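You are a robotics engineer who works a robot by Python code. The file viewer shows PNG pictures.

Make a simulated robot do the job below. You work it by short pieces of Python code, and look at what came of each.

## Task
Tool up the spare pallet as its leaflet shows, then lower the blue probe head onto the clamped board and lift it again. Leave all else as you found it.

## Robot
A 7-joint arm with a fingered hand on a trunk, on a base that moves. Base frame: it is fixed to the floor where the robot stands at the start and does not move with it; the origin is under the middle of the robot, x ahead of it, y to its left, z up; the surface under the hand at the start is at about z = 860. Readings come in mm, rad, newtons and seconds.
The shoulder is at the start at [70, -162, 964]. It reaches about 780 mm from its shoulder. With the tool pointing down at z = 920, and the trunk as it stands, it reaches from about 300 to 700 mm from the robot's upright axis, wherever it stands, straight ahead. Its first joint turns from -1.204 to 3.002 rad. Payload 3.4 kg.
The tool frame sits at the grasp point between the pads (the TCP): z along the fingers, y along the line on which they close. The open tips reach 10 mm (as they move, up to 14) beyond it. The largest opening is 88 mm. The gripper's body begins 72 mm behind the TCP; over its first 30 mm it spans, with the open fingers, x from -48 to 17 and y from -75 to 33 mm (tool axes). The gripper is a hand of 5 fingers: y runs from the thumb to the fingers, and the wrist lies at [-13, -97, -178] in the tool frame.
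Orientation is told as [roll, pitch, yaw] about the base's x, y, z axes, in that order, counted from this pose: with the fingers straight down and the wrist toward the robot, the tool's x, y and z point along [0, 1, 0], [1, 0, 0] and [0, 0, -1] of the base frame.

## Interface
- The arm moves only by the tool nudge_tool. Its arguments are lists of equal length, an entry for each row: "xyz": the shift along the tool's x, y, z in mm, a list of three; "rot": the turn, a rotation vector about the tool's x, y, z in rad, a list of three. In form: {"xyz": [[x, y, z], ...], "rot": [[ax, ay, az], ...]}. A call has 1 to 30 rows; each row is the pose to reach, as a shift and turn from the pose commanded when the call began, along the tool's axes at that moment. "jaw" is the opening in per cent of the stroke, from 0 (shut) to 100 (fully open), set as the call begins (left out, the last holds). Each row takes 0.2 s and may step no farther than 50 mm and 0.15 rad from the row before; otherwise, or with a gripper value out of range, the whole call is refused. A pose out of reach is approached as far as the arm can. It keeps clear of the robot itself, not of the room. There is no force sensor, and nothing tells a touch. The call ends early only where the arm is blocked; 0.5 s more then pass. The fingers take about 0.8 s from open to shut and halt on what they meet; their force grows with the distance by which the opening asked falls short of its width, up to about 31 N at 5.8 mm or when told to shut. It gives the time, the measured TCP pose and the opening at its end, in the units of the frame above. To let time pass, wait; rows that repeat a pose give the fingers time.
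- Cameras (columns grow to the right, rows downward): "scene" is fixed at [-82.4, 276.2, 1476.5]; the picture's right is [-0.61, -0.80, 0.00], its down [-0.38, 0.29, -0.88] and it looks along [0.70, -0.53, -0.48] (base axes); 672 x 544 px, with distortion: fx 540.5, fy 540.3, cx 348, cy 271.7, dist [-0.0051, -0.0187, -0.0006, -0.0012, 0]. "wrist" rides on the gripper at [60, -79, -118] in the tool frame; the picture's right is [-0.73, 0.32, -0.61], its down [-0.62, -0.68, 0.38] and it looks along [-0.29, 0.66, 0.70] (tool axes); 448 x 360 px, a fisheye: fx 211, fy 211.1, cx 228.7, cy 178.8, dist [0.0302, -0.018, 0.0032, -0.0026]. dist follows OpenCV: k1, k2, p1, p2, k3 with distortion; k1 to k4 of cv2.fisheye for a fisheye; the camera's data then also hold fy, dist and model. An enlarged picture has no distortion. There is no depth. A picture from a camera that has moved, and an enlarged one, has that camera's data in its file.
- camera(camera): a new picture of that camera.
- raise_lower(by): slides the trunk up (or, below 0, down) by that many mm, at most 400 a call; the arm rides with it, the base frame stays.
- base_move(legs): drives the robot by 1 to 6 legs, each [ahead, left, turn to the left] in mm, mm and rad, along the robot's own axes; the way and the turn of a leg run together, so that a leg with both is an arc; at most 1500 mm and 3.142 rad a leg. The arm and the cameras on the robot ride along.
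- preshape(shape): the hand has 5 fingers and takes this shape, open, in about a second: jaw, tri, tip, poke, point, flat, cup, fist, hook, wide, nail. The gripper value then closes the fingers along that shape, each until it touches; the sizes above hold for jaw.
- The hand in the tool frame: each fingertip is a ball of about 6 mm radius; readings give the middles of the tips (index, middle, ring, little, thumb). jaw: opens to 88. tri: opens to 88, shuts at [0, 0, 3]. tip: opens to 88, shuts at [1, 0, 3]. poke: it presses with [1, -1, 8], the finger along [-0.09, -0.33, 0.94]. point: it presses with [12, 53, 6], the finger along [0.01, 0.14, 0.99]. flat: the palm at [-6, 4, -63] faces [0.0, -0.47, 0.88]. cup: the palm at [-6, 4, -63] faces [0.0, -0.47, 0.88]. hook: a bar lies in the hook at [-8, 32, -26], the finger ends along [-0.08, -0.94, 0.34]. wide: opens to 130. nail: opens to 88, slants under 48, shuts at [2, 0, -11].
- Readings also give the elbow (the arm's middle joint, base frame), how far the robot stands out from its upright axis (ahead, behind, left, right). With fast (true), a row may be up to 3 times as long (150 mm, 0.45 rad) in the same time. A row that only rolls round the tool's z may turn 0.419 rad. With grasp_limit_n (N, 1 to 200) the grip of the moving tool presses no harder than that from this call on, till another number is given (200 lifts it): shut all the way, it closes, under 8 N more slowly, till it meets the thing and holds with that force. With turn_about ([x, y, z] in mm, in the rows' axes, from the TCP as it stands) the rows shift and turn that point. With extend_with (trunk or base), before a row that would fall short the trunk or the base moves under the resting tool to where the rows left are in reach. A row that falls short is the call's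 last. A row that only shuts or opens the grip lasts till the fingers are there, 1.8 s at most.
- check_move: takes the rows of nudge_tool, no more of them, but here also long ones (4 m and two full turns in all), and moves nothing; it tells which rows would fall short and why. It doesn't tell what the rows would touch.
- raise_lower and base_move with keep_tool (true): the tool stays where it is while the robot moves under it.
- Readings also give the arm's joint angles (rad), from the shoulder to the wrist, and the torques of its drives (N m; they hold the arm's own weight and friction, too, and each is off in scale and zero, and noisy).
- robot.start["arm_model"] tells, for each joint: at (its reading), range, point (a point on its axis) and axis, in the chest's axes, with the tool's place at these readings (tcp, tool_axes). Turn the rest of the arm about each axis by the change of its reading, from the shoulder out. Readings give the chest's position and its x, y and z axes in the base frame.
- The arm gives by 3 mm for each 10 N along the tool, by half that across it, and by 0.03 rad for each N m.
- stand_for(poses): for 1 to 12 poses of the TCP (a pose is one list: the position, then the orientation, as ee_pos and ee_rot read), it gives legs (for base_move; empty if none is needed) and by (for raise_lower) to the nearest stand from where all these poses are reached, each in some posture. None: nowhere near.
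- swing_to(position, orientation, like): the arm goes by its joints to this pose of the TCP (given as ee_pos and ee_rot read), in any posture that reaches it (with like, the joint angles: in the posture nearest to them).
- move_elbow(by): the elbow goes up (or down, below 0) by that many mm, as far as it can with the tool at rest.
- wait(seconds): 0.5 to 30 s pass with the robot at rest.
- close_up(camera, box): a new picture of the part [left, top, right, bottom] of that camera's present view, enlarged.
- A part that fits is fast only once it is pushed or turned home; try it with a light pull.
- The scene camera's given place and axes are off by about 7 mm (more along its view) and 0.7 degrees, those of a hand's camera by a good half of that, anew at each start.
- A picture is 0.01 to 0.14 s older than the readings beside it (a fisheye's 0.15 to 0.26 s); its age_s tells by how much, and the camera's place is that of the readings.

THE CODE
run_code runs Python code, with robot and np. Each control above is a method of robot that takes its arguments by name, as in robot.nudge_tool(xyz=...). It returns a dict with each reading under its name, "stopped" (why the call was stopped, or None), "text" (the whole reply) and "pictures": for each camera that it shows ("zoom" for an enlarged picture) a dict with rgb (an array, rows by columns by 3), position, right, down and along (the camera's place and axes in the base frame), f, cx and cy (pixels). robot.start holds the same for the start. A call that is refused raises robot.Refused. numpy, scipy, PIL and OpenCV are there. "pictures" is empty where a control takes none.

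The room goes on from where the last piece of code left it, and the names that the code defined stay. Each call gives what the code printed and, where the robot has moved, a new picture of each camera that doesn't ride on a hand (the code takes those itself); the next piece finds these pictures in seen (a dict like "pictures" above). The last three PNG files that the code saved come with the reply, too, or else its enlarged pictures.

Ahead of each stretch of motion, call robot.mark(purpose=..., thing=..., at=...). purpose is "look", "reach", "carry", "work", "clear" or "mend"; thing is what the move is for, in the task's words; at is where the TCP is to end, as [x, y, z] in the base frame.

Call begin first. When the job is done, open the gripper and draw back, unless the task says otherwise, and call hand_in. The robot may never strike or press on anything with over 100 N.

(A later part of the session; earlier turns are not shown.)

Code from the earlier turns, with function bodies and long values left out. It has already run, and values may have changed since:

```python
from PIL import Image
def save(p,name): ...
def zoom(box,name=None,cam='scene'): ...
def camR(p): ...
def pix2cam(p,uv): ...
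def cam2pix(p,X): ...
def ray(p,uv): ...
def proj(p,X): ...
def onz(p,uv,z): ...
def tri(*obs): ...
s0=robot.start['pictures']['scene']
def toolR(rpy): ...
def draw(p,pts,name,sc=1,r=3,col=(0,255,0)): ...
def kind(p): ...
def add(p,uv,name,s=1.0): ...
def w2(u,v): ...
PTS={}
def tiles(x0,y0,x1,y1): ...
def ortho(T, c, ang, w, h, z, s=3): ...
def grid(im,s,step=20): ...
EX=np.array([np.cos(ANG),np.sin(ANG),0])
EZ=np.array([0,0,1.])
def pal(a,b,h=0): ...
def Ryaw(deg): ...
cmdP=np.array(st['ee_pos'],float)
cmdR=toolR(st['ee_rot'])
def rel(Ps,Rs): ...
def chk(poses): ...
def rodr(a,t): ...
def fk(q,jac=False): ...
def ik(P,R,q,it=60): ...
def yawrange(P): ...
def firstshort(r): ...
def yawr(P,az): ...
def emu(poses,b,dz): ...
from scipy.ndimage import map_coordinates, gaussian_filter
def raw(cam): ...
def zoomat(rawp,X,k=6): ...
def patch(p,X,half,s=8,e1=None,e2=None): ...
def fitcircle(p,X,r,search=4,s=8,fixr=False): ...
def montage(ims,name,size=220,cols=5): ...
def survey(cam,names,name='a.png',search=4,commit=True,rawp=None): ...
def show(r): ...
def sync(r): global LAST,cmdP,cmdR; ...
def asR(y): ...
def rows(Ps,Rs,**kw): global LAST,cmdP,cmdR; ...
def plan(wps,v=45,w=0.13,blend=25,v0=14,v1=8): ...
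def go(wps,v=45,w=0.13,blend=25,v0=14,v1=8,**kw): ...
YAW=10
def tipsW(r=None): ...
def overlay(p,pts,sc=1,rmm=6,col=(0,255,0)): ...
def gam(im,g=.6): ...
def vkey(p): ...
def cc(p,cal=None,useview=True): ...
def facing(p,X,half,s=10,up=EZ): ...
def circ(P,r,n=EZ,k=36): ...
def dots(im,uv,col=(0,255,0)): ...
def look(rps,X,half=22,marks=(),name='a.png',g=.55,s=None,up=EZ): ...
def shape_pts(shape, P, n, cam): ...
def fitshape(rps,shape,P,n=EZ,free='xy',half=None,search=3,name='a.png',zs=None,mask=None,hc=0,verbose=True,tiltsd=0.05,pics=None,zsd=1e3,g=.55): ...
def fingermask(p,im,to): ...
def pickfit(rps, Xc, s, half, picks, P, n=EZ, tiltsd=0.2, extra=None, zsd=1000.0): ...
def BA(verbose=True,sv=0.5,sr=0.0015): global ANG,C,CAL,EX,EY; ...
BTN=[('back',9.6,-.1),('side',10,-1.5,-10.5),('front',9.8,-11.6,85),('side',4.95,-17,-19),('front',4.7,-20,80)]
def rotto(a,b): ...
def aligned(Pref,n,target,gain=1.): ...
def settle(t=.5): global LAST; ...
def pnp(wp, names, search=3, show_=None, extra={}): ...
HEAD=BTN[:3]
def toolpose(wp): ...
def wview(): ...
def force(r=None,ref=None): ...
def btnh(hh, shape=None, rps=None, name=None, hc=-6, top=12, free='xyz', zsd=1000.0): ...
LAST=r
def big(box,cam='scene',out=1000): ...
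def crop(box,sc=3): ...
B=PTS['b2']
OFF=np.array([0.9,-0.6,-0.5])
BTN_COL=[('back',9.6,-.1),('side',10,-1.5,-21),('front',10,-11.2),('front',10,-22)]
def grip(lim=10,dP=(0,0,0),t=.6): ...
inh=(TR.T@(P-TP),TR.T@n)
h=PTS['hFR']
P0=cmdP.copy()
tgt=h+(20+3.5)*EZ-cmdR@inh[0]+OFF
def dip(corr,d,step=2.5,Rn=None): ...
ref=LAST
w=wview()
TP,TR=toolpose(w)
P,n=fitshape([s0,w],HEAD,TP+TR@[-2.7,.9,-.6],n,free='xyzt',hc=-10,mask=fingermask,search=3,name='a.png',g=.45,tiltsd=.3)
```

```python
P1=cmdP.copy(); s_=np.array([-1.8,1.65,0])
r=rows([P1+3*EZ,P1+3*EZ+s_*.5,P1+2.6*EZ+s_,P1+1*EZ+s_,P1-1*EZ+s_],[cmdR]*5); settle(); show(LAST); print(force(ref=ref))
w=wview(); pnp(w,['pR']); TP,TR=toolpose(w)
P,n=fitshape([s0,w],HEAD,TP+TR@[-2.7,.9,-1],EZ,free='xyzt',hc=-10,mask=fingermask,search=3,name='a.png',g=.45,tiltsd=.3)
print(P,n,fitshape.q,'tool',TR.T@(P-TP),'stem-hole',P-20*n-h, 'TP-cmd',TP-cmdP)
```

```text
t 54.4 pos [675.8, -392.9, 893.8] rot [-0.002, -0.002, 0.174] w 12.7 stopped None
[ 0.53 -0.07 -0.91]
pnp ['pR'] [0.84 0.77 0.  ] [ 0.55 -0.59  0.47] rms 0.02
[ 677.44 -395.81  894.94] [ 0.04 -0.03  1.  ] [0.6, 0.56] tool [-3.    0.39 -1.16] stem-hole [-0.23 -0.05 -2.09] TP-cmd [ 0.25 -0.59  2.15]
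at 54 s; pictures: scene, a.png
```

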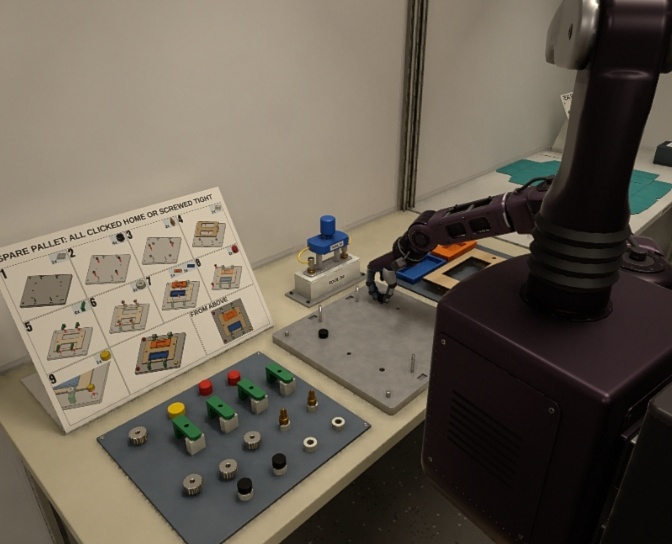

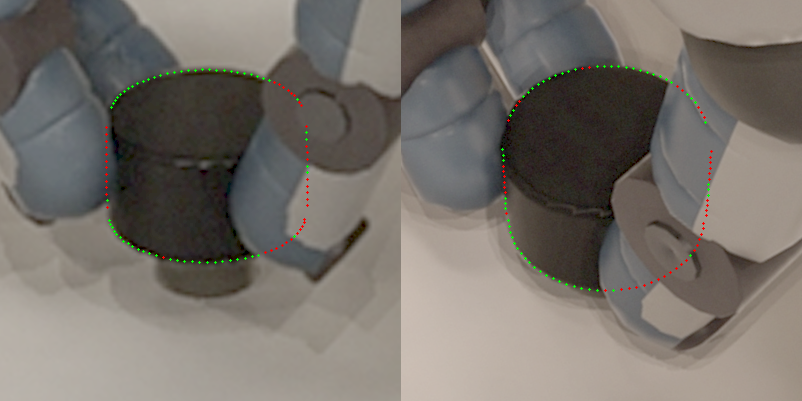

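```python
r=dip([0,0],7,3.5)
robot.mark(purpose='clear',thing='second black rest button',at=(cmdP+50*EZ).tolist())
r=rows([cmdP+0.5*EZ],[cmdR],jaw=40); show(r)
def fetch(B,thing,dz=-2,dy=1,zc=940,jaw=None,yaw=None):
    yaw=YAW if yaw is None else yaw
    Pg=B+dz*EZ+OFF+Ryaw(yaw)@[0,dy,0]
    robot.mark(purpose='reach',thing=thing,at=Pg.tolist()); P0=cmdP.copy()
    kw={} if jaw is None else dict(jaw=jaw)
    go([([P0[0],P0[1],zc],cmdR),([Pg[0],Pg[1],zc],yaw),(Pg,yaw)],blend=28,**kw); settle()
def getbutton(B,thing):
    global w,TP,TR,P,n,inh
    fetch(B,thing)
    w=wview(); pnp(w,['c1','c2','c3','c4','hNL']); TP,TR=toolpose(w)
    P,n=fitshape([s0,w],BTN_COL,B,free='xyz',hc=-11,mask=fingermask,search=2.5,name=None,g=.5,zsd=.3)
    t=TR.T@(P-TP); print(P-B,fitshape.q,'tool',t)
    d=t-[0.2,-0.7,-2.0]
    assert np.linalg.norm(d)<4
    grip(10,TR@d)
    w=wview(); pnp(w,['c1','c2','c3','c4','hNL']); TP,TR=toolpose(w)
    P,n=fitshape([s0,w],HEAD,B,free='xyzt',hc=-11,mask=fingermask,search=2.5,name='b.png',g=.5,zsd=.3,tiltsd=.1)
    inh=(TR.T@(P-TP),TR.T@n); print(P-B,n,fitshape.q,inh)
B=PTS['b3']; getbutton(B,'third black rest button')
print('2nd seated',btnh(PTS['hFR']))
h=PTS['hNR']; robot.mark(purpose='carry',thing='third black rest button',at=(h+9*EZ).tolist())
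P0=cmdP.copy(); tgt=h+(21+3)*EZ-cmdR@(inh[0]+[-1,.5,0])+OFF
r=go([([P0[0],P0[1],944],YAW),([tgt[0],tgt[1],944],YAW),(tgt,YAW)],v0=6,blend=28); settle(); print(LAST['fingertips'])
w=wview(); pnp(w,['hNR','pR','pL','hNL','tag','bdL'],show_='c.png',extra={'hNR':.4}); TP,TR=toolpose(w)
look([s0,w],h+12*EZ,25,[circ(h,5.3)],'a.png',g=.5);
```

```text
t 56.8 pos [674.3, -392.4, 887.0] rot [-0.002, -0.002, 0.174] w 34.4 stopped None
t 60.9 pos [422.6, 11.7, 886.6] rot [-0.002, -0.002, 0.174] w 34.5 stopped None
pnp ['c3', 'c4', 'hNL'] [-0.23 -0.27 -0.95] [ 0.54  1.19 -0.89] rms 0.02
[-0.    0.04  0.15] [0.55, 0.82] tool [ 1.5  -0.18 -3.04]
grip 11.8 [[7.3, 12.0, 2.9], [-7.2, 11.1, 4.1], [-21.2, -5.4, -47.5], [-30.5, -7.7, -53.3], [1.4, -14.6, 3.7]]
pnp ['c3', 'c4', 'hNL'] [-1.49 -0.15  0.15] [-0.76  0.59 -0.94] rms 0.04
[ 0.22 -0.31  0.05] [ 0.04 -0.05  1.  ] [0.41, 0.48] (array([-0.58, -1.53, -1.45]), array([-0.06,  0.03, -1.  ]))
2nd seated (11.91, array([0.39, 0.44]), [0.44])
t 66.1 pos [531.4, -418.3, 899.1] rot [-0.002, -0.002, 0.174] w 12.9 stopped None
[[7.0, 11.2, 3.3], [-7.9, 11.0, 4.6], [-20.3, -3.2, -55.3], [-31.0, -5.1, -58.9], [0.2, -15.0, 3.0]]
pnp ['hNR', 'pR', 'pL', 'hNL', 'tag', 'bdL'] [ 1.9  -0.06 -0.37] [ 0.21 -0.52  0.14] rms 0.03
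at 67 s; pictures: scene, b.png, c.png, a.png
```

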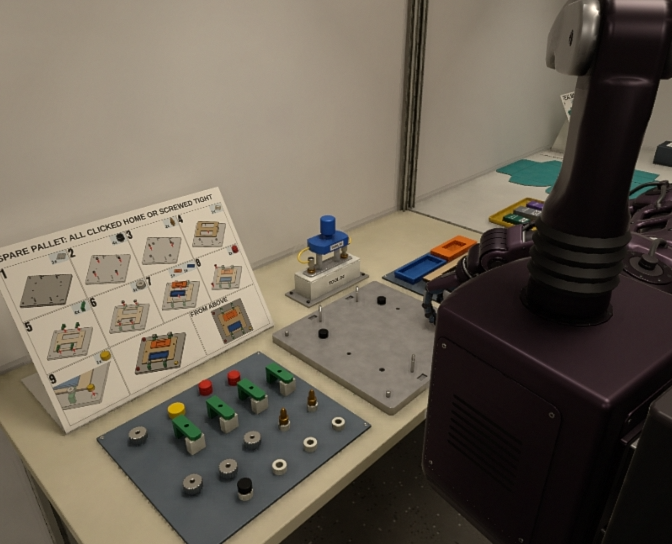

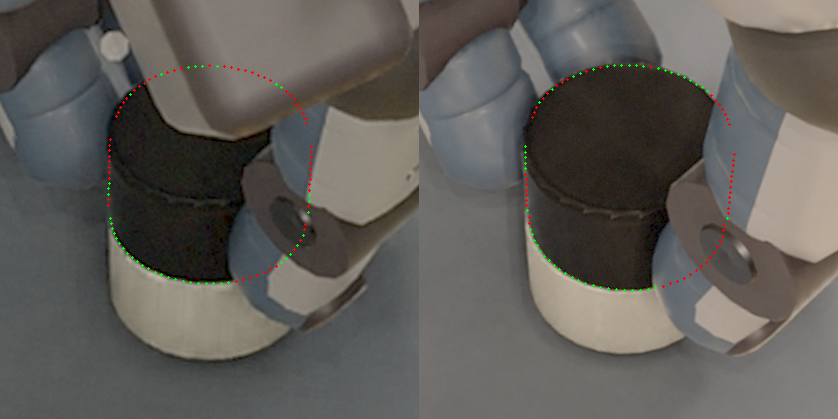

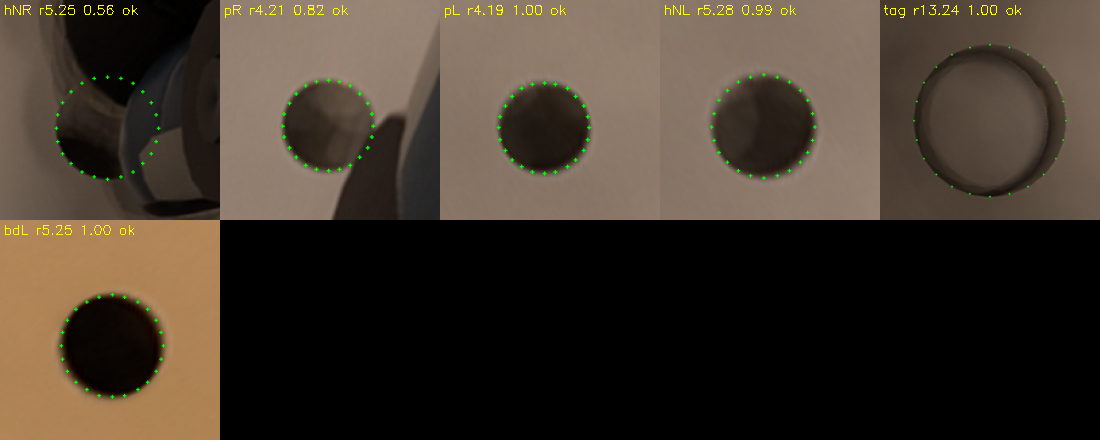

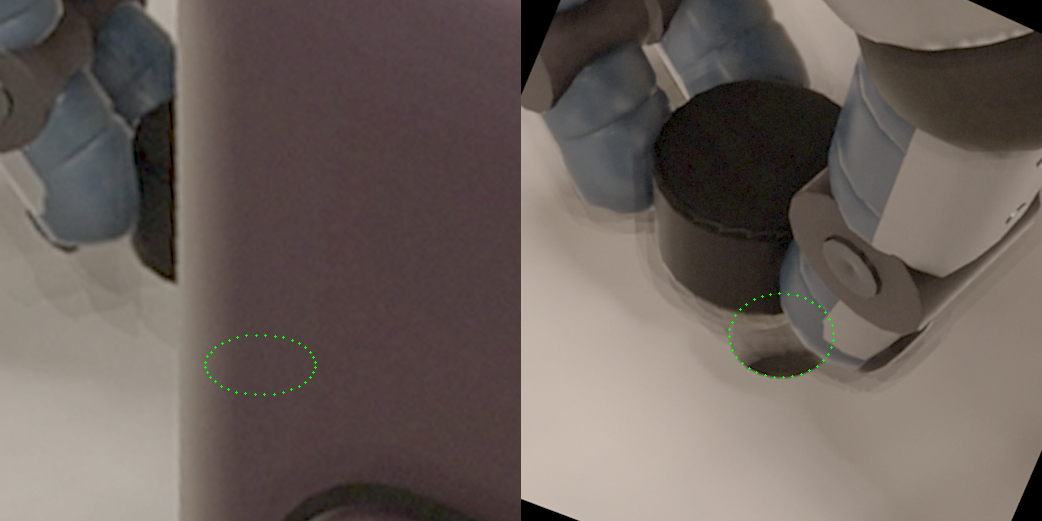

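```python
P,n=fitshape([w],HEAD+[('front',9.5,-.3,60)],TP+TR@inh[0],EZ,free='xyt',hc=-10,mask=fingermask,search=3,name='b.png',g=.45,tiltsd=.1)
e=P-20.5*n-h; print(P,n,fitshape.q,'tool',TR.T@(P-TP),'stem-hole',e,'TP-cmd',TP-cmdP); inh=(TR.T@(P-TP),TR.T@n)
assert np.linalg.norm(e[:2])<4
ref=LAST
r=dip(-1.2*e[:2],e[2]+3.5); settle(); show(LAST); print(force(ref=ref))
w=wview(); pnp(w,['pR','pL','hNL','tag','bdL']); TP,TR=toolpose(w)
P,n=fitshape([w],HEAD+[('front',9.5,-.3,60)],TP+TR@inh[0],n,free='xyt',hc=-10,mask=fingermask,search=3,name='a.png',g=.45,tiltsd=.1)
print(P,n,fitshape.q,'tool',TR.T@(P-TP),'stem-hole',P-20.5*n-h, 'TP-cmd',TP-cmdP)
```

```text
[ 532.09 -419.17  901.81] [0.03 0.05 1.  ] [0.5] tool [-0.03  0.62 -1.45] stem-hole [2.51 0.01 4.29] TP-cmd [ 0.94 -0.19  1.26]
t 68.5 pos [528.0, -418.7, 891.9] rot [-0.002, -0.002, 0.174] w 10.1 stopped None
[-0.2   0.71 -1.17]
pnp ['pR', 'pL', 'hNL', 'tag', 'bdL'] [ 1.09 -1.02 -0.53] [ 0.64 -0.24 -1.01] rms 0.03
[ 528.7  -419.19  894.1 ] [0.02 0.09 1.  ] [0.51] tool [ 0.62  0.57 -1.45] stem-hole [-0.6  -0.77 -3.37] TP-cmd [ 0.71 -0.83  1.34]
at 68 s; pictures: scene, b.png, a.png
```

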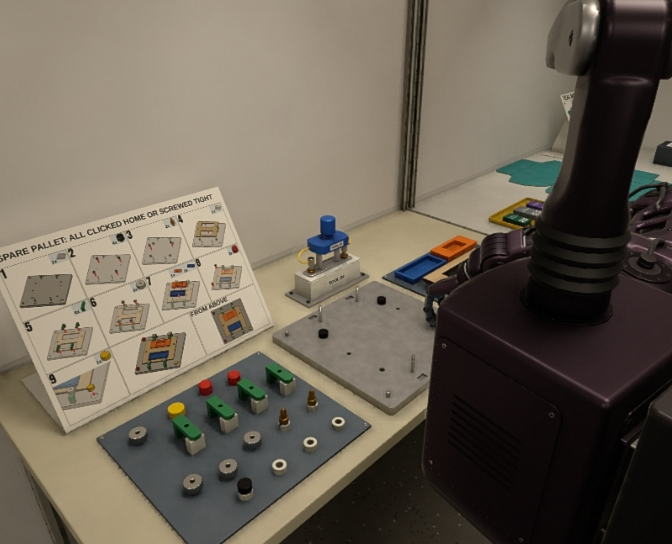

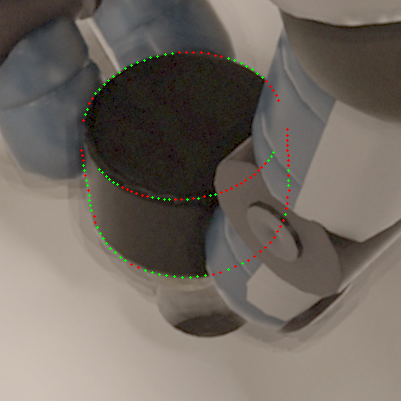

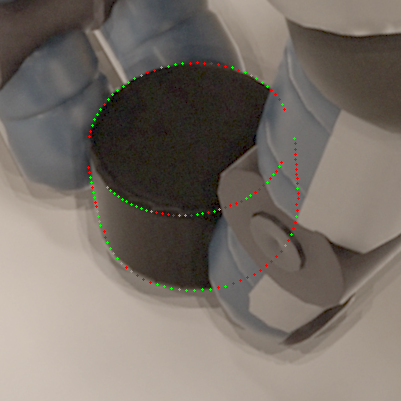

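```python
r=dip([0.3,0.4],5.5,3)
robot.mark(purpose='clear',thing='third black rest button',at=(cmdP+50*EZ).tolist())
r=rows([cmdP+0.5*EZ],[cmdR],jaw=40); show(r)
OFF=np.array([0.3,-0.3,-0.5])
B=PTS['b4']; getbutton(B,'fourth black rest button')
h=PTS['hNL']; robot.mark(purpose='carry',thing='fourth black rest button',at=(h+9*EZ).tolist())
P0=cmdP.copy(); tgt=h+(21+3)*EZ-cmdR@(inh[0]+[-.5,1.5,0])+OFF
r=go([([P0[0],P0[1],940],YAW),([tgt[0],tgt[1],940],YAW),(tgt,YAW)],v0=6,blend=28); settle(); print(LAST['fingertips'])
w=wview(); pnp(w,['hNL','pR','pL','tag','c1','c2','c3'],show_='c.png',extra={'hNL':.4}); TP,TR=toolpose(w)
BTN=[('back',9.6,-.1),('side',10,-1.5,-10.5),('front',9.8,-11.6,85),('side',4.95,-17,-19),('front',4.7,-20,80)]
P,n=fitshape([s0,w],BTN,TP+TR@inh[0],EZ,free='xyzt',hc=-10,mask=fingermask,search=3,name='a.png',g=.45,tiltsd=.3,zsd=1)
e=P-20.5*n-h; print(P,n,fitshape.q,'tool',TR.T@(P-TP),'stem-hole',e,'TP-cmd',TP-cmdP)
```

```text
t 71.0 pos [525.0, -417.7, 887.7] rot [-0.002, -0.002, 0.174] w 35.8 stopped None
t 74.4 pos [411.6, 71.8, 884.8] rot [-0.004, -0.002, 0.174] w 35.7 stopped None
pnp ['c4'] [ 0.17 -0.21  0.47] [-0.2  -0.75 -0.28] rms 0.01
[ 1.21 -0.19 -0.07] [0.24, 0.82] tool [ 0.63  1.01 -3.81]
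grip 14.5 [[8.0, 11.9, 3.0], [-8.3, 12.2, 2.9], [-20.6, -5.6, -49.4], [-28.8, -7.3, -54.0], [0.7, -14.2, 1.9]]
pnp ['c4'] [-0.14 -0.86 -0.16] [-0.44  0.32 -1.06] rms 0.02
[ 1.35 -0.19 -0.72] [ 0.02 -0.01  1.  ] [0.21, 0.5] (array([ 0.2 ,  0.01, -1.21]), array([-0.01,  0.02, -1.  ]))
t 79.3 pos [496.9, -247.2, 899.4] rot [-0.002, -0.002, 0.174] w 13.7 stopped None
[[7.4, 12.1, 4.2], [-8.0, 10.7, 2.7], [-21.5, -6.2, -55.0], [-31.1, -4.5, -59.2], [-0.3, -13.5, 2.6]]
pnp ['hNL', 'pL', 'tag', 'c1', 'c2'] [ 0.68 -1.44  0.01] [-0.86 -0.8  -0.15] rms 0.03
[ 498.84 -247.24  901.62] [0.05 0.01 1.  ] [0.59, 0.51] tool [ 0.13  1.1  -1.87] stem-hole [-1.82 -1.05  4.1 ] TP-cmd [-0.61 -0.99  0.41]
at 80 s; pictures: scene, b.png, c.png, a.png
```

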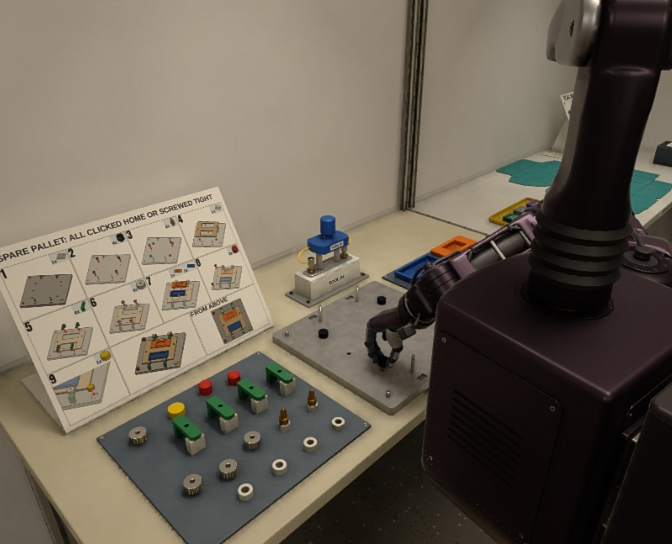

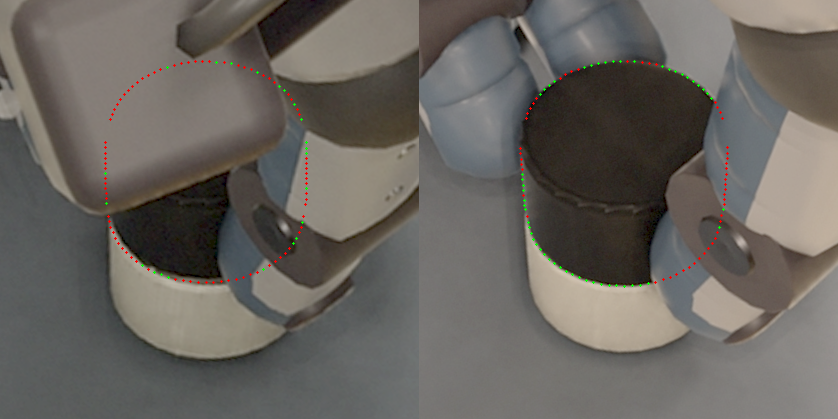

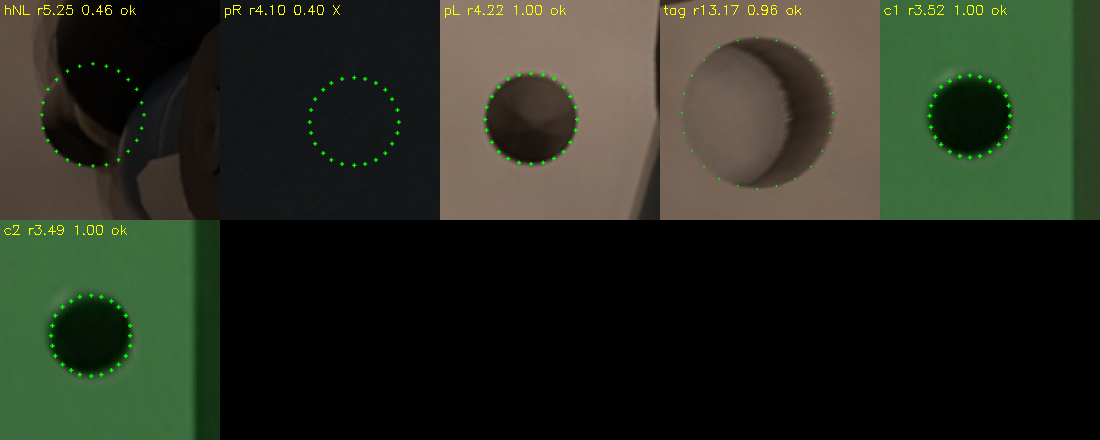

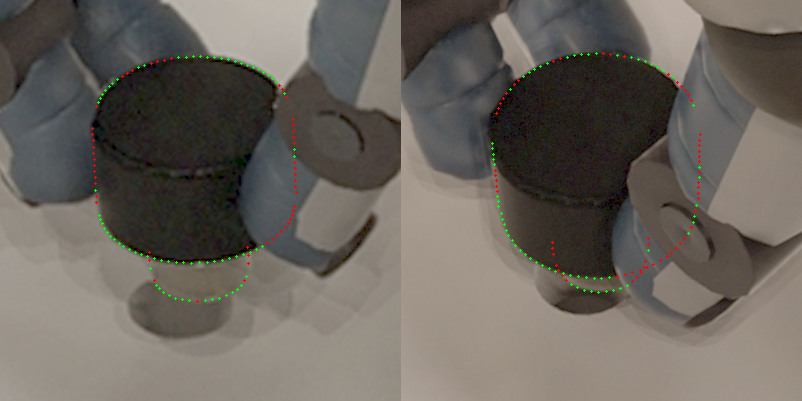

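```python
inh=(TR.T@(P-TP),TR.T@n); ref=LAST
r=dip(-1.1*e[:2],e[2]+3.5); settle(); show(LAST); print(force(ref=ref))
w=wview(); pnp(w,['pL','tag','c1','c2']); TP,TR=toolpose(w)
P,n=fitshape([s0,w],HEAD,TP+TR@inh[0],n,free='xyzt',hc=-10,mask=fingermask,search=3,name='a.png',g=.45,tiltsd=.3)
print(P,n,fitshape.q,'tool',TR.T@(P-TP),'stem-hole',P-20.5*n-h, 'TP-cmd',TP-cmdP)
```

```text
t 81.6 pos [500.3, -245.9, 892.1] rot [-0.002, -0.002, 0.174] w 12.8 stopped None
[ 0.2   0.05 -0.47]
pnp ['pL', 'tag', 'c1', 'c2'] [ 0.37  0.23 -0.25] [ 0.97 -0.31 -0.87] rms 0.03
[ 500.37 -245.94  894.74] [ 0.06 -0.    1.  ] [0.58, 0.54] tool [ 0.53  0.96 -2.04] stem-hole [-0.55  0.42 -2.77] TP-cmd [-0.88 -1.21  0.95]
at 82 s; pictures: scene, a.png
```

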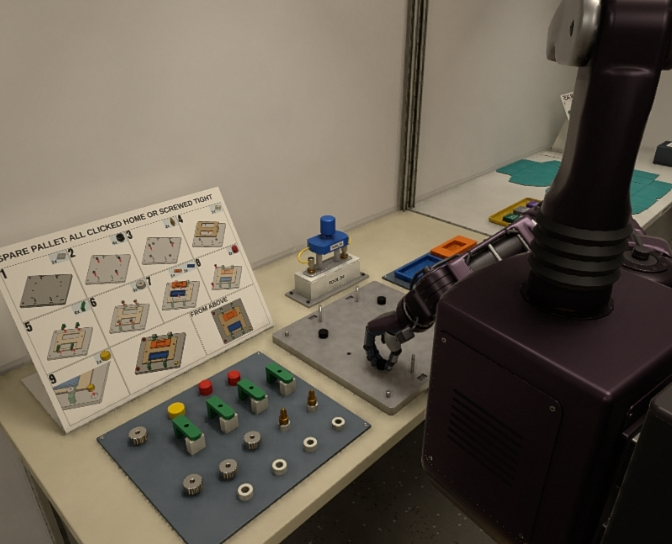

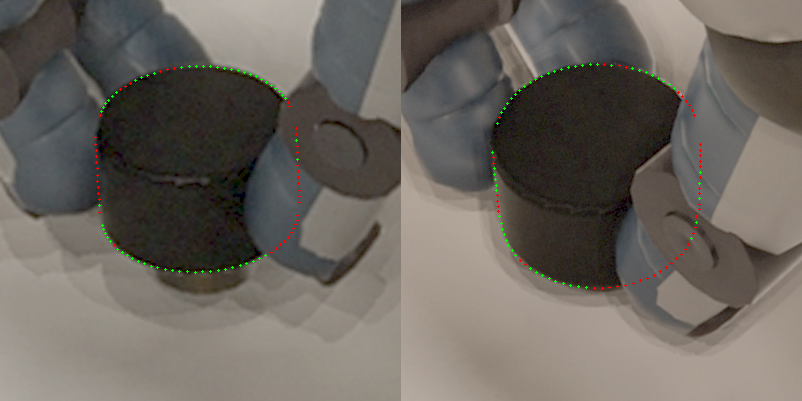

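```python
r=dip([0.2,0],6.5,3.3)
robot.mark(purpose='clear',thing='fourth black rest button',at=(cmdP+25*EZ).tolist())
r=rows([cmdP+0.5*EZ],[cmdR],jaw=38)
r=go([(h+36*EZ,YAW)]); r=robot.preshape(shape='poke'); LAST=r
def press(top,depth,thing,zc=None,yaw=None,log=True,tip=(1.8,0.5,9)):
    global ref
    yaw=YAW if yaw is None else yaw
    Pc=np.array(top)-asR(yaw)@np.array(tip)+OFF
    robot.mark(purpose='work',thing=thing,at=Pc.tolist()); P0=cmdP.copy()
    wp=[] if zc is None else [([P0[0],P0[1],zc],None),([Pc[0],Pc[1],zc],yaw)]
    Ps,Rs=plan(wp+[(Pc+3*EZ,yaw)],blend=15,v1=7)
    k=int(np.ceil(depth/6)); Ps+=[Pc-z*EZ for z in np.linspace(0,depth,k+1)]+[Pc-depth*EZ]; Rs+=[Rs[-1]]*(k+2)
    r=rows(Ps,Rs); print(thing,'t',r['t'],'off',np.array(r['ee_pos'])-cmdP,r['fingertips'][0],r['joint torques'])
    return r
press(PTS['hNL']+12*EZ,14,'near left rest button'); print(btnh(PTS['hNL']))
press(PTS['hNR']+12*EZ,15,'near right rest button',zc=925)
press(PTS['hFR']+12*EZ,17,'far right rest button',zc=920); print(btnh(PTS['hFR']))
press(PTS['hFL']+12*EZ,17,'far left rest button',zc=920); print(btnh(PTS['hFL']))
r=go([(PTS['hFL']+34*EZ+OFF,YAW)]); settle()
for k in('hNL','hFR','hFL'): print(k,btnh(PTS[k]))
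```

```text
t 85.0 pos [497.5, -245.8, 913.3] rot [-0.002, -0.002, 0.174] w 34.0 stopped None
near left rest button t 88.1 off [ 1.75  0.77 12.85] [1.8, -2.9, 2.3] [-2.53, -1.71, -3.45, 0.35, 1.94, 0.34, -0.11]
(12.17, array([0.23, 0.26]), [0.54])
near right rest button t 91.2 off [-0.72  1.15 13.65] [3.6, -3.9, 1.2] [-2.2, -1.09, -2.82, 0.28, 0.58, -1.34, -0.12]
far right rest button t 94.0 off [ 4.73  0.08 16.25] [2.0, -3.0, 1.6] [-1.95, -0.91, -3.03, 1.58, 0.32, -2.5, -0.16]
(11.93, array([0.23, 0.26]), [0.44])
far left rest button t 96.7 off [ 2.17 -0.35 15.45] [1.5, -2.1, 1.9] [-2.89, -1.95, -3.56, 2.36, 1.59, -0.44, -0.09]
(11.82, array([-0.14, -0.21]), [0.48])
t 97.6 pos [645.3, -220.1, 909.4] rot [-0.002, 0.0, 0.173] w 0.0 stopped None
hNL (12.2, array([0.29, 0.33]), [0.66])
hFR (11.87, array([0.09, 0.1 ]), [0.52])
hFL (11.45, array([-0.06, -0.08]), [0.49])
at 98 s; pictures: scene, 577_zoom.png, 578_zoom.png, 579_zoom.png
```

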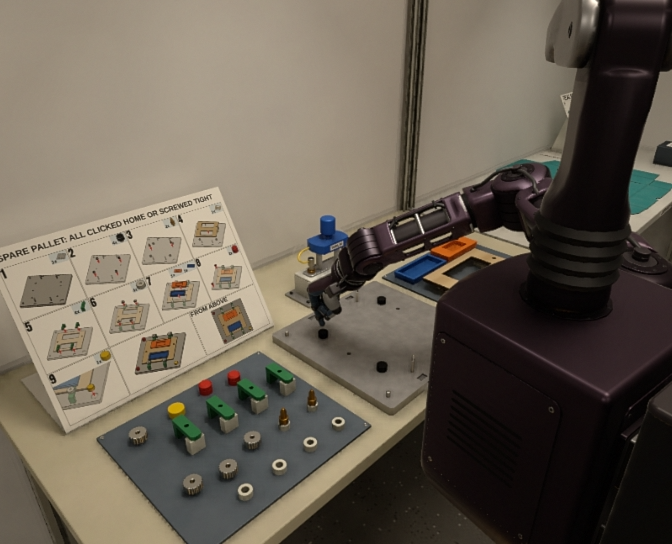

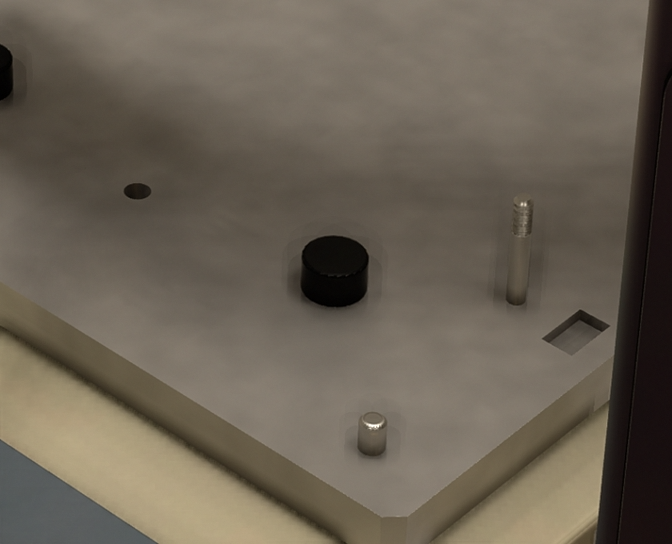

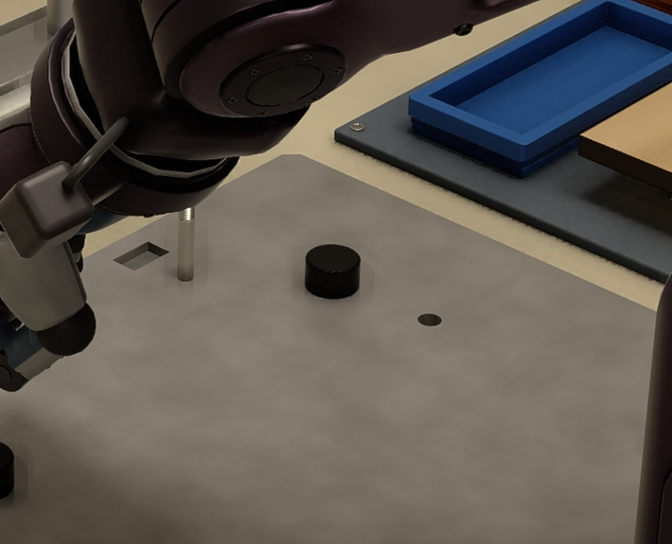

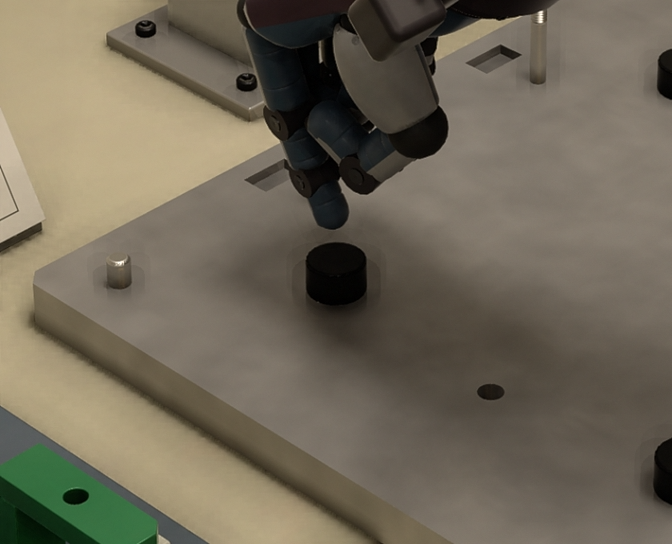

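```python
ZM=PTS['m1'][2]
PIN=[('side',7.5,-11,-1),('front',7.4,-11.7,75),('side',5,3,10),('back',2,16.5,70)]
PINC=PIN+[('side',9,-21,-13),('front',9,-22)]
ims=[]
for k,bn in(('p1','b1'),('p2','b2')):
    X=PTS[bn]+60*EX; X[2]=ZM+22
    PTS[k],_=fitshape([s0],PINC,X,hc=-3,search=3,name=None,g=.6); print(PTS[k],PTS[k]-X,fitshape.q); ims.append(fitshape.ims[0])
Image.fromarray(np.hstack(ims)).save('b.png')
robot.mark(purpose='reach',thing='first brass locating pin',at=PTS['p1'].tolist())
B=PTS['p1']; Pg=B-2*EZ+OFF+Ryaw(YAW)@[0,.7,0]
r=go([([cmdP[0],cmdP[1],945],YAW),([Pg[0],Pg[1],945],YAW)],blend=28)
r=robot.preshape(shape='tri'); LAST=r
r=rows([cmdP-2*EZ,cmdP-5*EZ,cmdP-10*EZ],[cmdR]*3,jaw=36)
r=go([(Pg,YAW)]); settle()
w=wview(); pnp(w,['c1','c2','c3','c4','pL']); TP,TR=toolpose(w)
P,n=fitshape([s0,w],PINC,B,free='xyz',hc=-3,mask=fingermask,search=2.5,name='a.png',g=.6,zsd=.3)
t=TR.T@(P-TP); print(P-B,fitshape.q,'tool',t,LAST['fingertips'])
```

```text
[499.61 -96.82 889.39] [-0.16  0.12 -0.  ] [0.66]
[489.6  -37.57 889.39] [-0.45  0.16 -0.  ] [0.75]
t 99.8 pos [499.9, -95.8, 944.5] rot [-0.002, -0.002, 0.173] w 0.0 stopped None
t 103.2 pos [499.3, -95.9, 885.7] rot [-0.002, 0.0, 0.173] w 31.6 stopped None
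pnp ['c1', 'c2', 'c3', 'c4', 'pL'] [-0.13 -0.32  0.06] [-0.18  0.05  0.96] rms 0.04
[ 0.44 -0.23 -0.53] [0.7, 0.79] tool [ 0.72  1.57 -1.55] [[6.2, 22.5, 4.3], [-7.1, 20.7, 3.5], [-20.8, -6.6, -47.4], [-29.7, -7.0, -52.2], [0.2, -22.0, 1.2]]
at 104 s; pictures: scene, b.png, a.png
```

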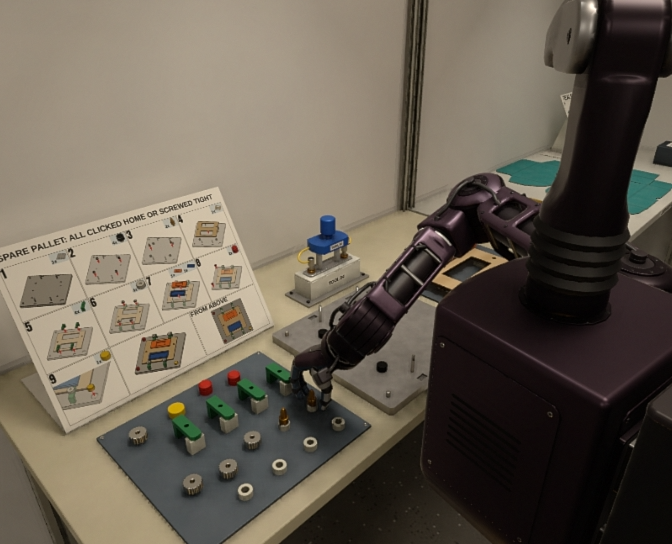

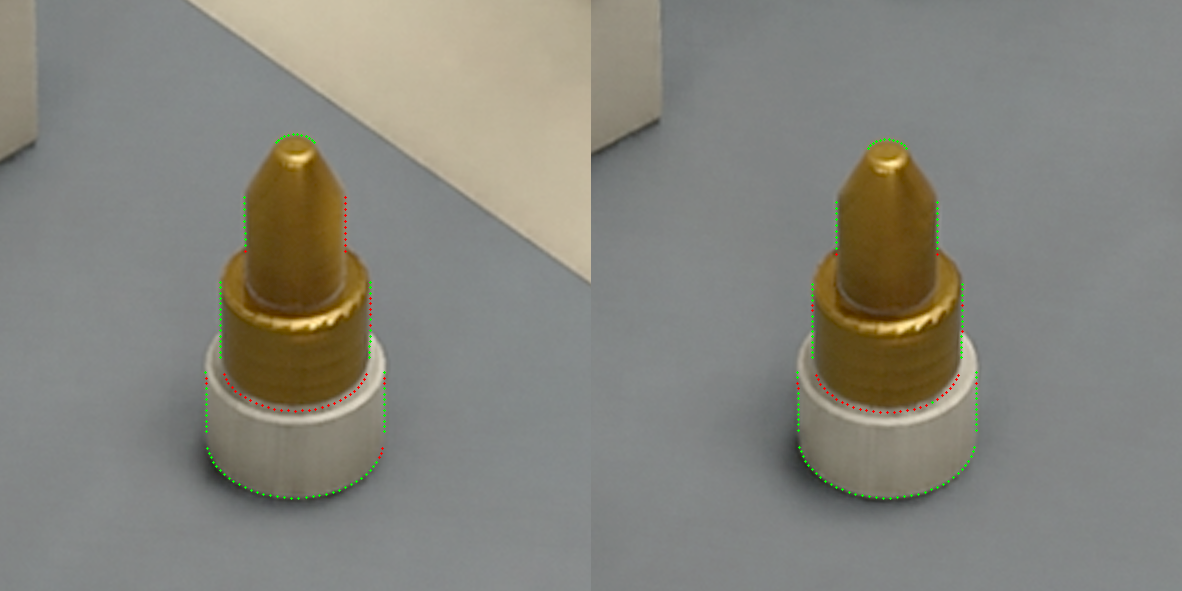

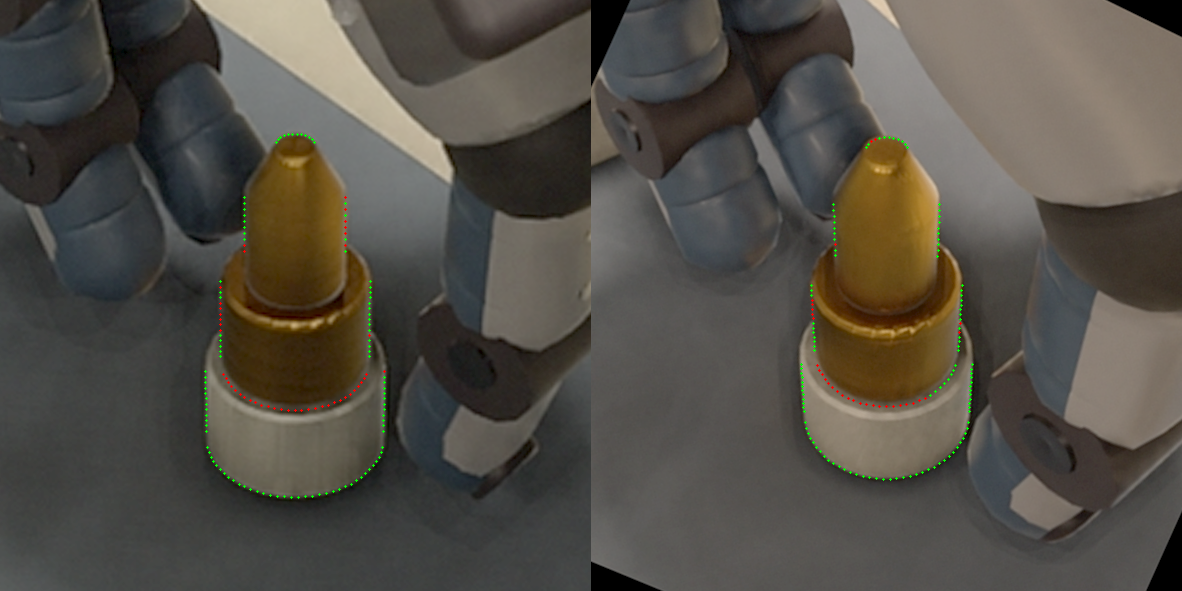

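```python
PIN=[('side',7.45,-10.5,-1),('front',7.3,-11.3,75),('side',5,3,10),('back',2,16.5,70),('front',5,0.4,60)]
d=t-[0.2,-0.5,-1.7]; grip(10,TR@d)
w=wview(); pnp(w,['c1','c2','c3','c4','pL']); TP,TR=toolpose(w)
P,n=fitshape([s0,w],PIN,B,free='xyzt',hc=-3,mask=fingermask,search=2.5,name='b.png',g=.6,zsd=.3,tiltsd=.1)
inh=(TR.T@(P-TP),TR.T@n); print(P-B,n,fitshape.q,inh)
h=PTS['pR']; robot.mark(purpose='carry',thing='first brass locating pin',at=(h+9*EZ).tolist())
P0=cmdP.copy(); tgt=h+(21+3)*EZ-cmdR@(inh[0]+[-.5,1,0])+OFF
r=go([([P0[0],P0[1],936],YAW),([tgt[0],tgt[1],936],YAW),(tgt,YAW)],v0=6,blend=25); settle(); print(LAST['fingertips'])
w=wview(); pnp(w,['pR','pL','tag','bdL'],show_='c.png',extra={'pR':.4}); TP,TR=toolpose(w)
PINS=PIN+[('side',3.85,-16,-19),('front',3.7,-20,80)]
P,n=fitshape([s0,w],PINS,TP+TR@inh[0],EZ,free='xyzt',hc=-3,mask=fingermask,search=3,name='a.png',g=.6,tiltsd=.3,zsd=1)
e=P-20.5*n-h; print(P,n,fitshape.q,'tool',TR.T@(P-TP),'stem-hole',e,'TP-cmd',TP-cmdP)
```

```text
grip 7.9 [[7.9, 7.0, 4.0], [-7.3, 9.1, 3.3], [-20.7, -6.1, -48.2], [-30.6, -6.5, -53.2], [-0.9, -13.6, 2.4]]
pnp ['c1', 'c2', 'c3', 'c4', 'pL'] [ 0.36 -0.34  0.86] [-0.31 -0.71 -1.61] rms 0.03
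[ 1.7  -1.95 -4.08] [ 0.01 -0.01  1.  ] [0.39, 0.4] (array([-1.82, -0.85,  2.72]), array([-0.01,  0.  , -1.  ]))
t 108.6 pos [638.2, -405.5, 903.1] rot [-0.002, 0.0, 0.173] w 6.2 stopped None
[[7.5, 5.8, 4.2], [-7.3, 9.1, 3.3], [-20.7, -3.3, -54.6], [-30.9, -4.7, -59.2], [0.0, -12.6, 1.9]]
pnp ['pR', 'pL', 'bdL'] [ 0.87 -0.74  0.17] [-1.05 -0.42  0.63] rms 0.02
[ 638.48 -405.71  904.66] [-0.03  0.01  1.  ] [0.34, 0.44] tool [ 0.89 -0.64 -0.76] stem-hole [0.63 1.92 7.11] TP-cmd [ 1.13 -0.66  0.62]
at 109 s; pictures: scene, b.png, c.png, a.png
```

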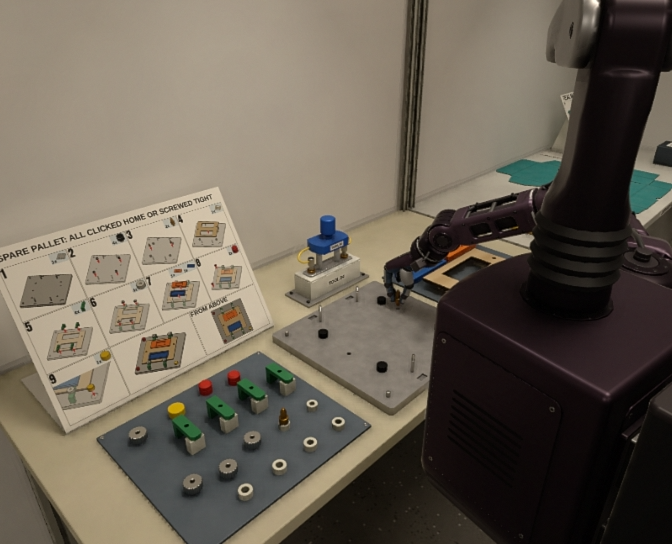

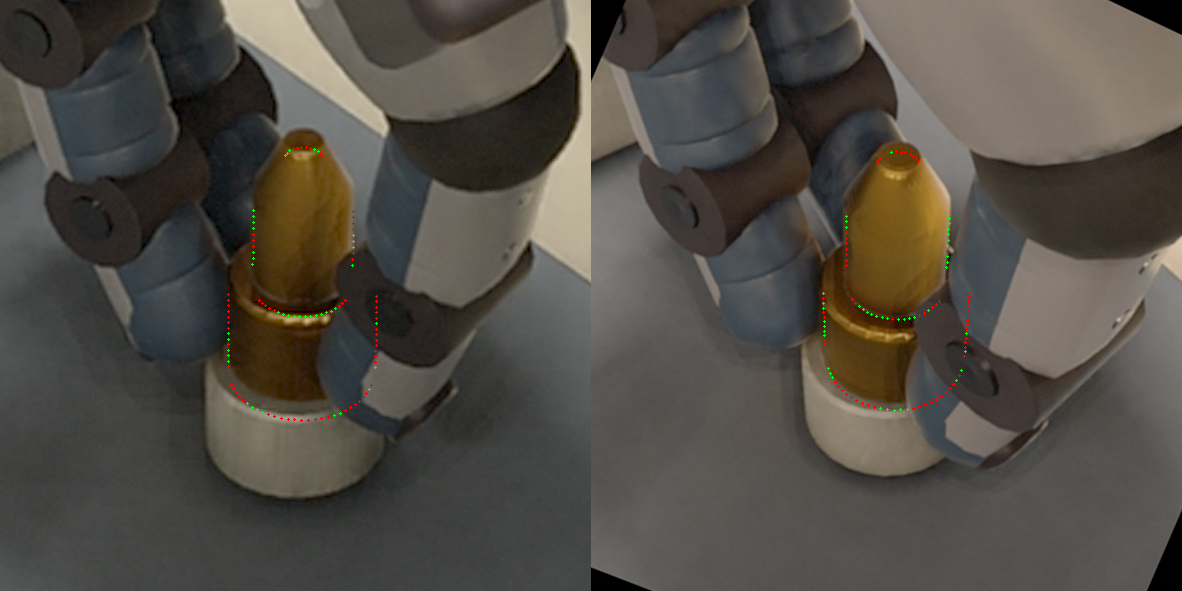

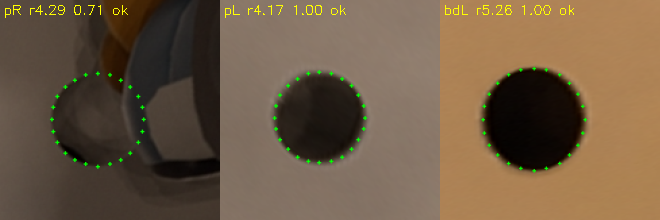

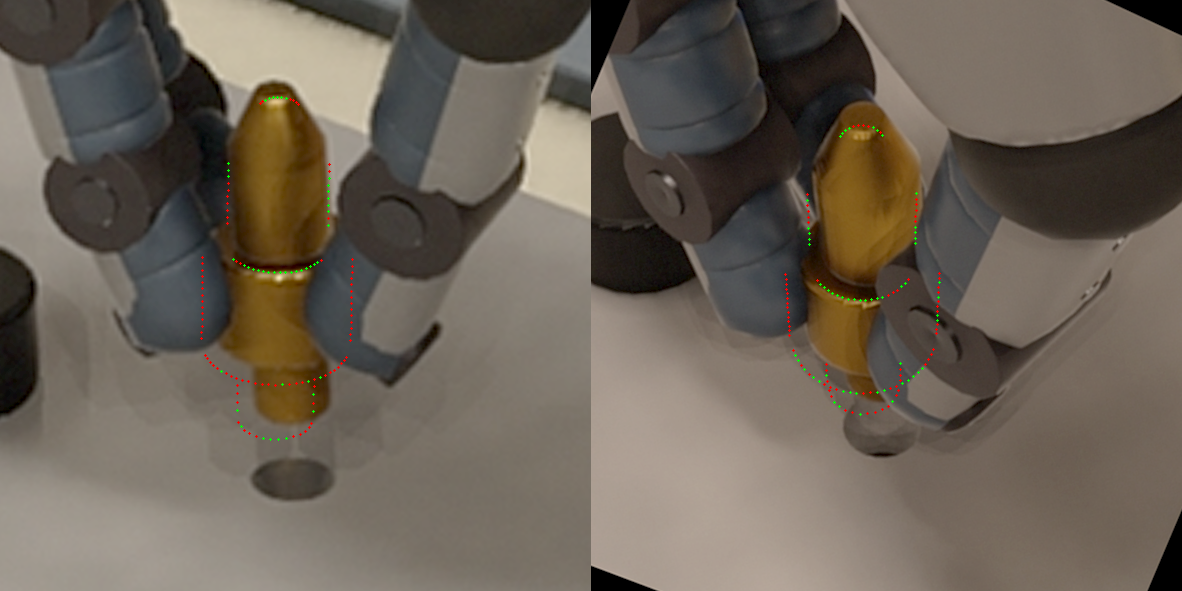

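```python
_facing=facing; CH=[None]
def facing(p,X,half,s=10,up=EZ):
    im,to,back=_facing(p,X,half,s,up)
    if CH[0] is not None: im=CH[0](im)
    return im,to,back
def brass(im):
    f=gaussian_filter(im.astype(float),(1,1,0))+3; s=(f[...,0]-f[...,2])/(f[...,0]+f[...,2])
    v=np.clip((s-.25)/.35,0,1)*200+20
    return np.ascontiguousarray(np.repeat(v[...,None],3,2).astype(np.uint8))
def fitc(chan,*a,**k):
    CH[0]=chan
    try: return fitshape(*a,**k)
    finally: CH[0]=None
PIN=[('side',7.45,-10.5,-1),('front',7.3,-11.3,75),('side',4.9,3,10),('back',2,16.5,80),('side',3.5,13.3,13.7)]
PIN=[('side',7.45,-10.5,-1),('side',4.9,3,10),('back',2,16.5,85)]
PINS=PIN+[('side',3.75,-17,-19),('front',3.6,-19.6,85)]
P,n=fitc(brass,[s0,w],PINS,P+[-1,0,2],np.array([.03,.03,1]),free='xyzt',hc=-3,search=3,name='a.png',g=1,tiltsd=.3)
P,n=fitc(brass,[s0,w],PINS,P,n,free='xyzt',hc=-3,search=1,name='a.png',g=1,tiltsd=.3)
e=P-20.5*n-h; print(P,n,fitshape.q,'tool',TR.T@(P-TP),'stem-hole',e,'TP-cmd',TP-cmdP)
look([s0,w],P-3*EZ,28,[circ(P+16.5*n,2,n),circ(P,7.4,n),circ(P-11.3*n,7.3,n),circ(P-19.6*n,3.6,n)],'b.png');
```

```text
[ 640.09 -407.72  904.66] [0.04 0.04 1.  ] [0.49, 0.4] tool [-1.37  0.6  -0.76] stem-hole [ 0.82 -0.81  7.14] TP-cmd [ 1.13 -0.66  0.62]
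at 109 s; pictures: a.png, b.png
```

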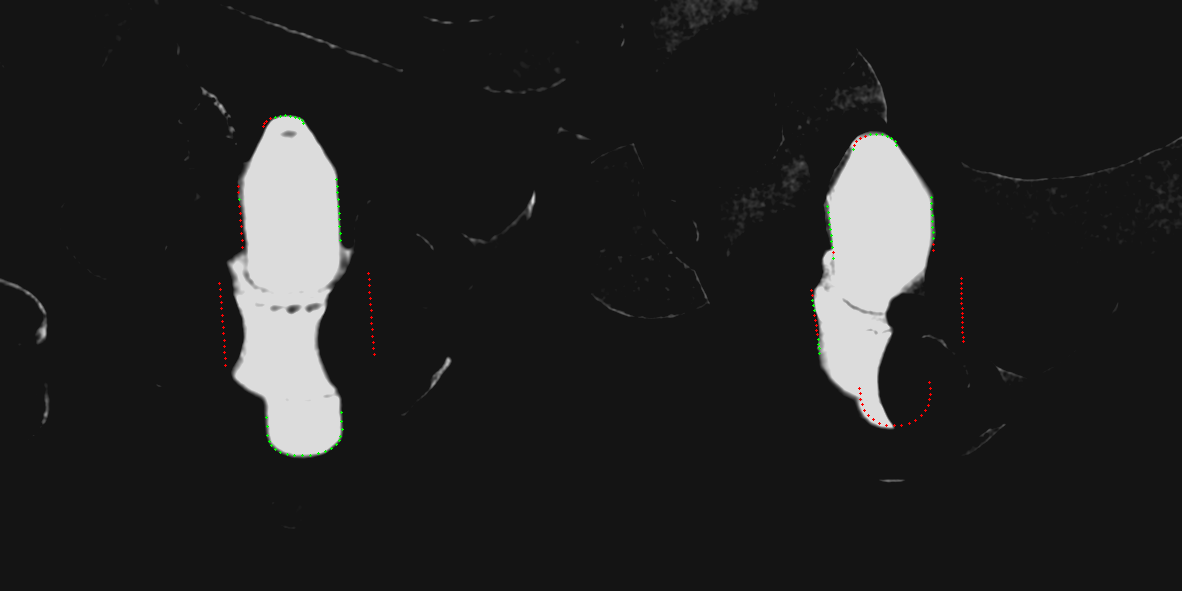

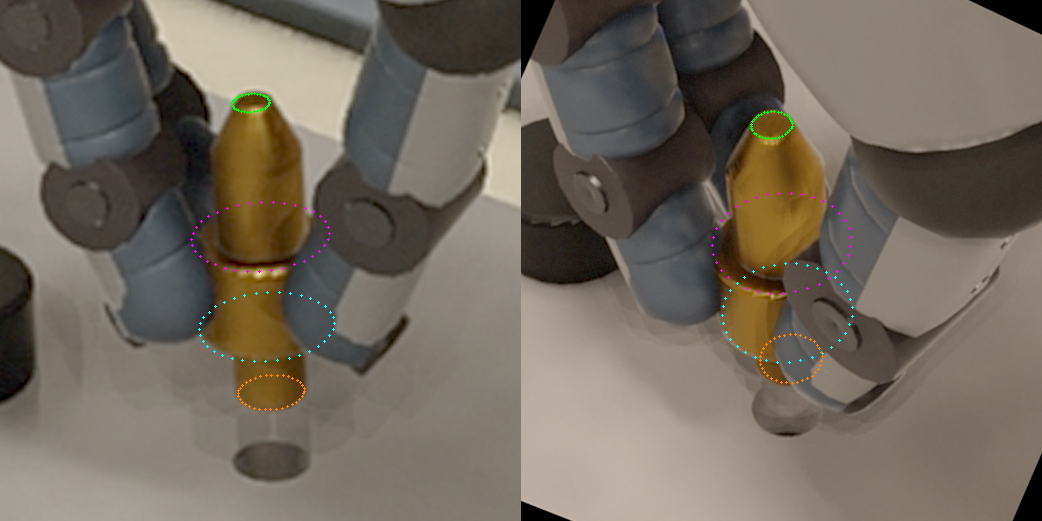

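```python
def measpin(feats,name='a.png',stem=True,search=3):
    global w,TP,TR,P,n,inh,e
    w=wview(); pnp(w,feats,extra={'pR':.5} if h is PTS['pR'] else {'pL':.5}); TP,TR=toolpose(w); sh=PINS if stem else PIN
    P,n=fitc(brass,[s0,w],sh,TP+TR@inh[0],TR@inh[1],free='xyzt',hc=-3,search=search,name=None,g=1,tiltsd=.3)
    P,n=fitc(brass,[s0,w],sh,P,n,free='xyzt',hc=-3,search=1,name=None,g=1,tiltsd=.3)
    e=P-20.5*n-h; inh=(TR.T@(P-TP),TR.T@n); print(P,n,fitshape.q,'tool',inh[0],'stem-hole',e,'TP-cmd',TP-cmdP)
    look([s0,w],P-3*EZ,28,[circ(P+16.5*n,2,n),circ(P,7.4,n),circ(P-11.3*n,7.3,n),circ(P-19.6*n,3.6,n)],name)
inh=(TR.T@(P-TP),TR.T@n)
Pn,Rn=aligned(P-20.5*n,n,h+2*EZ)
r=go([(Pn,Rn)],v=4,v0=4,v1=3); settle()
measpin(['pR','pL','bdL'],'b.png')
assert np.linalg.norm(e[:2])<3
ref=LAST
r=dip(-1.15*e[:2],e[2]+3.5); settle(); show(LAST); print(force(ref=ref))
measpin(['pL','bdL'],stem=False)
```

```text
t 110.0 pos [636.3, -405.8, 898.3] rot [0.031, -0.049, 0.173] w 6.2 stopped None
pnp ['pL', 'bdL'] [1.35 0.02 0.4 ] [-0.45 -0.79  1.29] rms 0.02
[ 636.23 -406.53  900.24] [ 0.01 -0.    1.  ] [0.45, 0.39] tool [-0.89 -0.12 -1.42] stem-hole [-2.29  1.34  2.68] TP-cmd [-0.21  0.26  0.67]
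t 112.1 pos [638.3, -407.0, 894.8] rot [0.031, -0.054, 0.172] w 5.6 stopped None
[-0.2   0.03 -3.35]
pnp ['pL', 'bdL'] [1.98 0.62 0.2 ] [ 1.09 -0.84  0.43] rms 0.02
[ 639.18 -408.52  896.62] [0.07 0.04 1.  ] [0.38, 0.5] tool [-1.1  -0.34 -1.14] stem-hole [-0.61 -1.55 -0.87] TP-cmd [0.28 0.05 3.54]
at 112 s; pictures: scene, b.png, a.png
```

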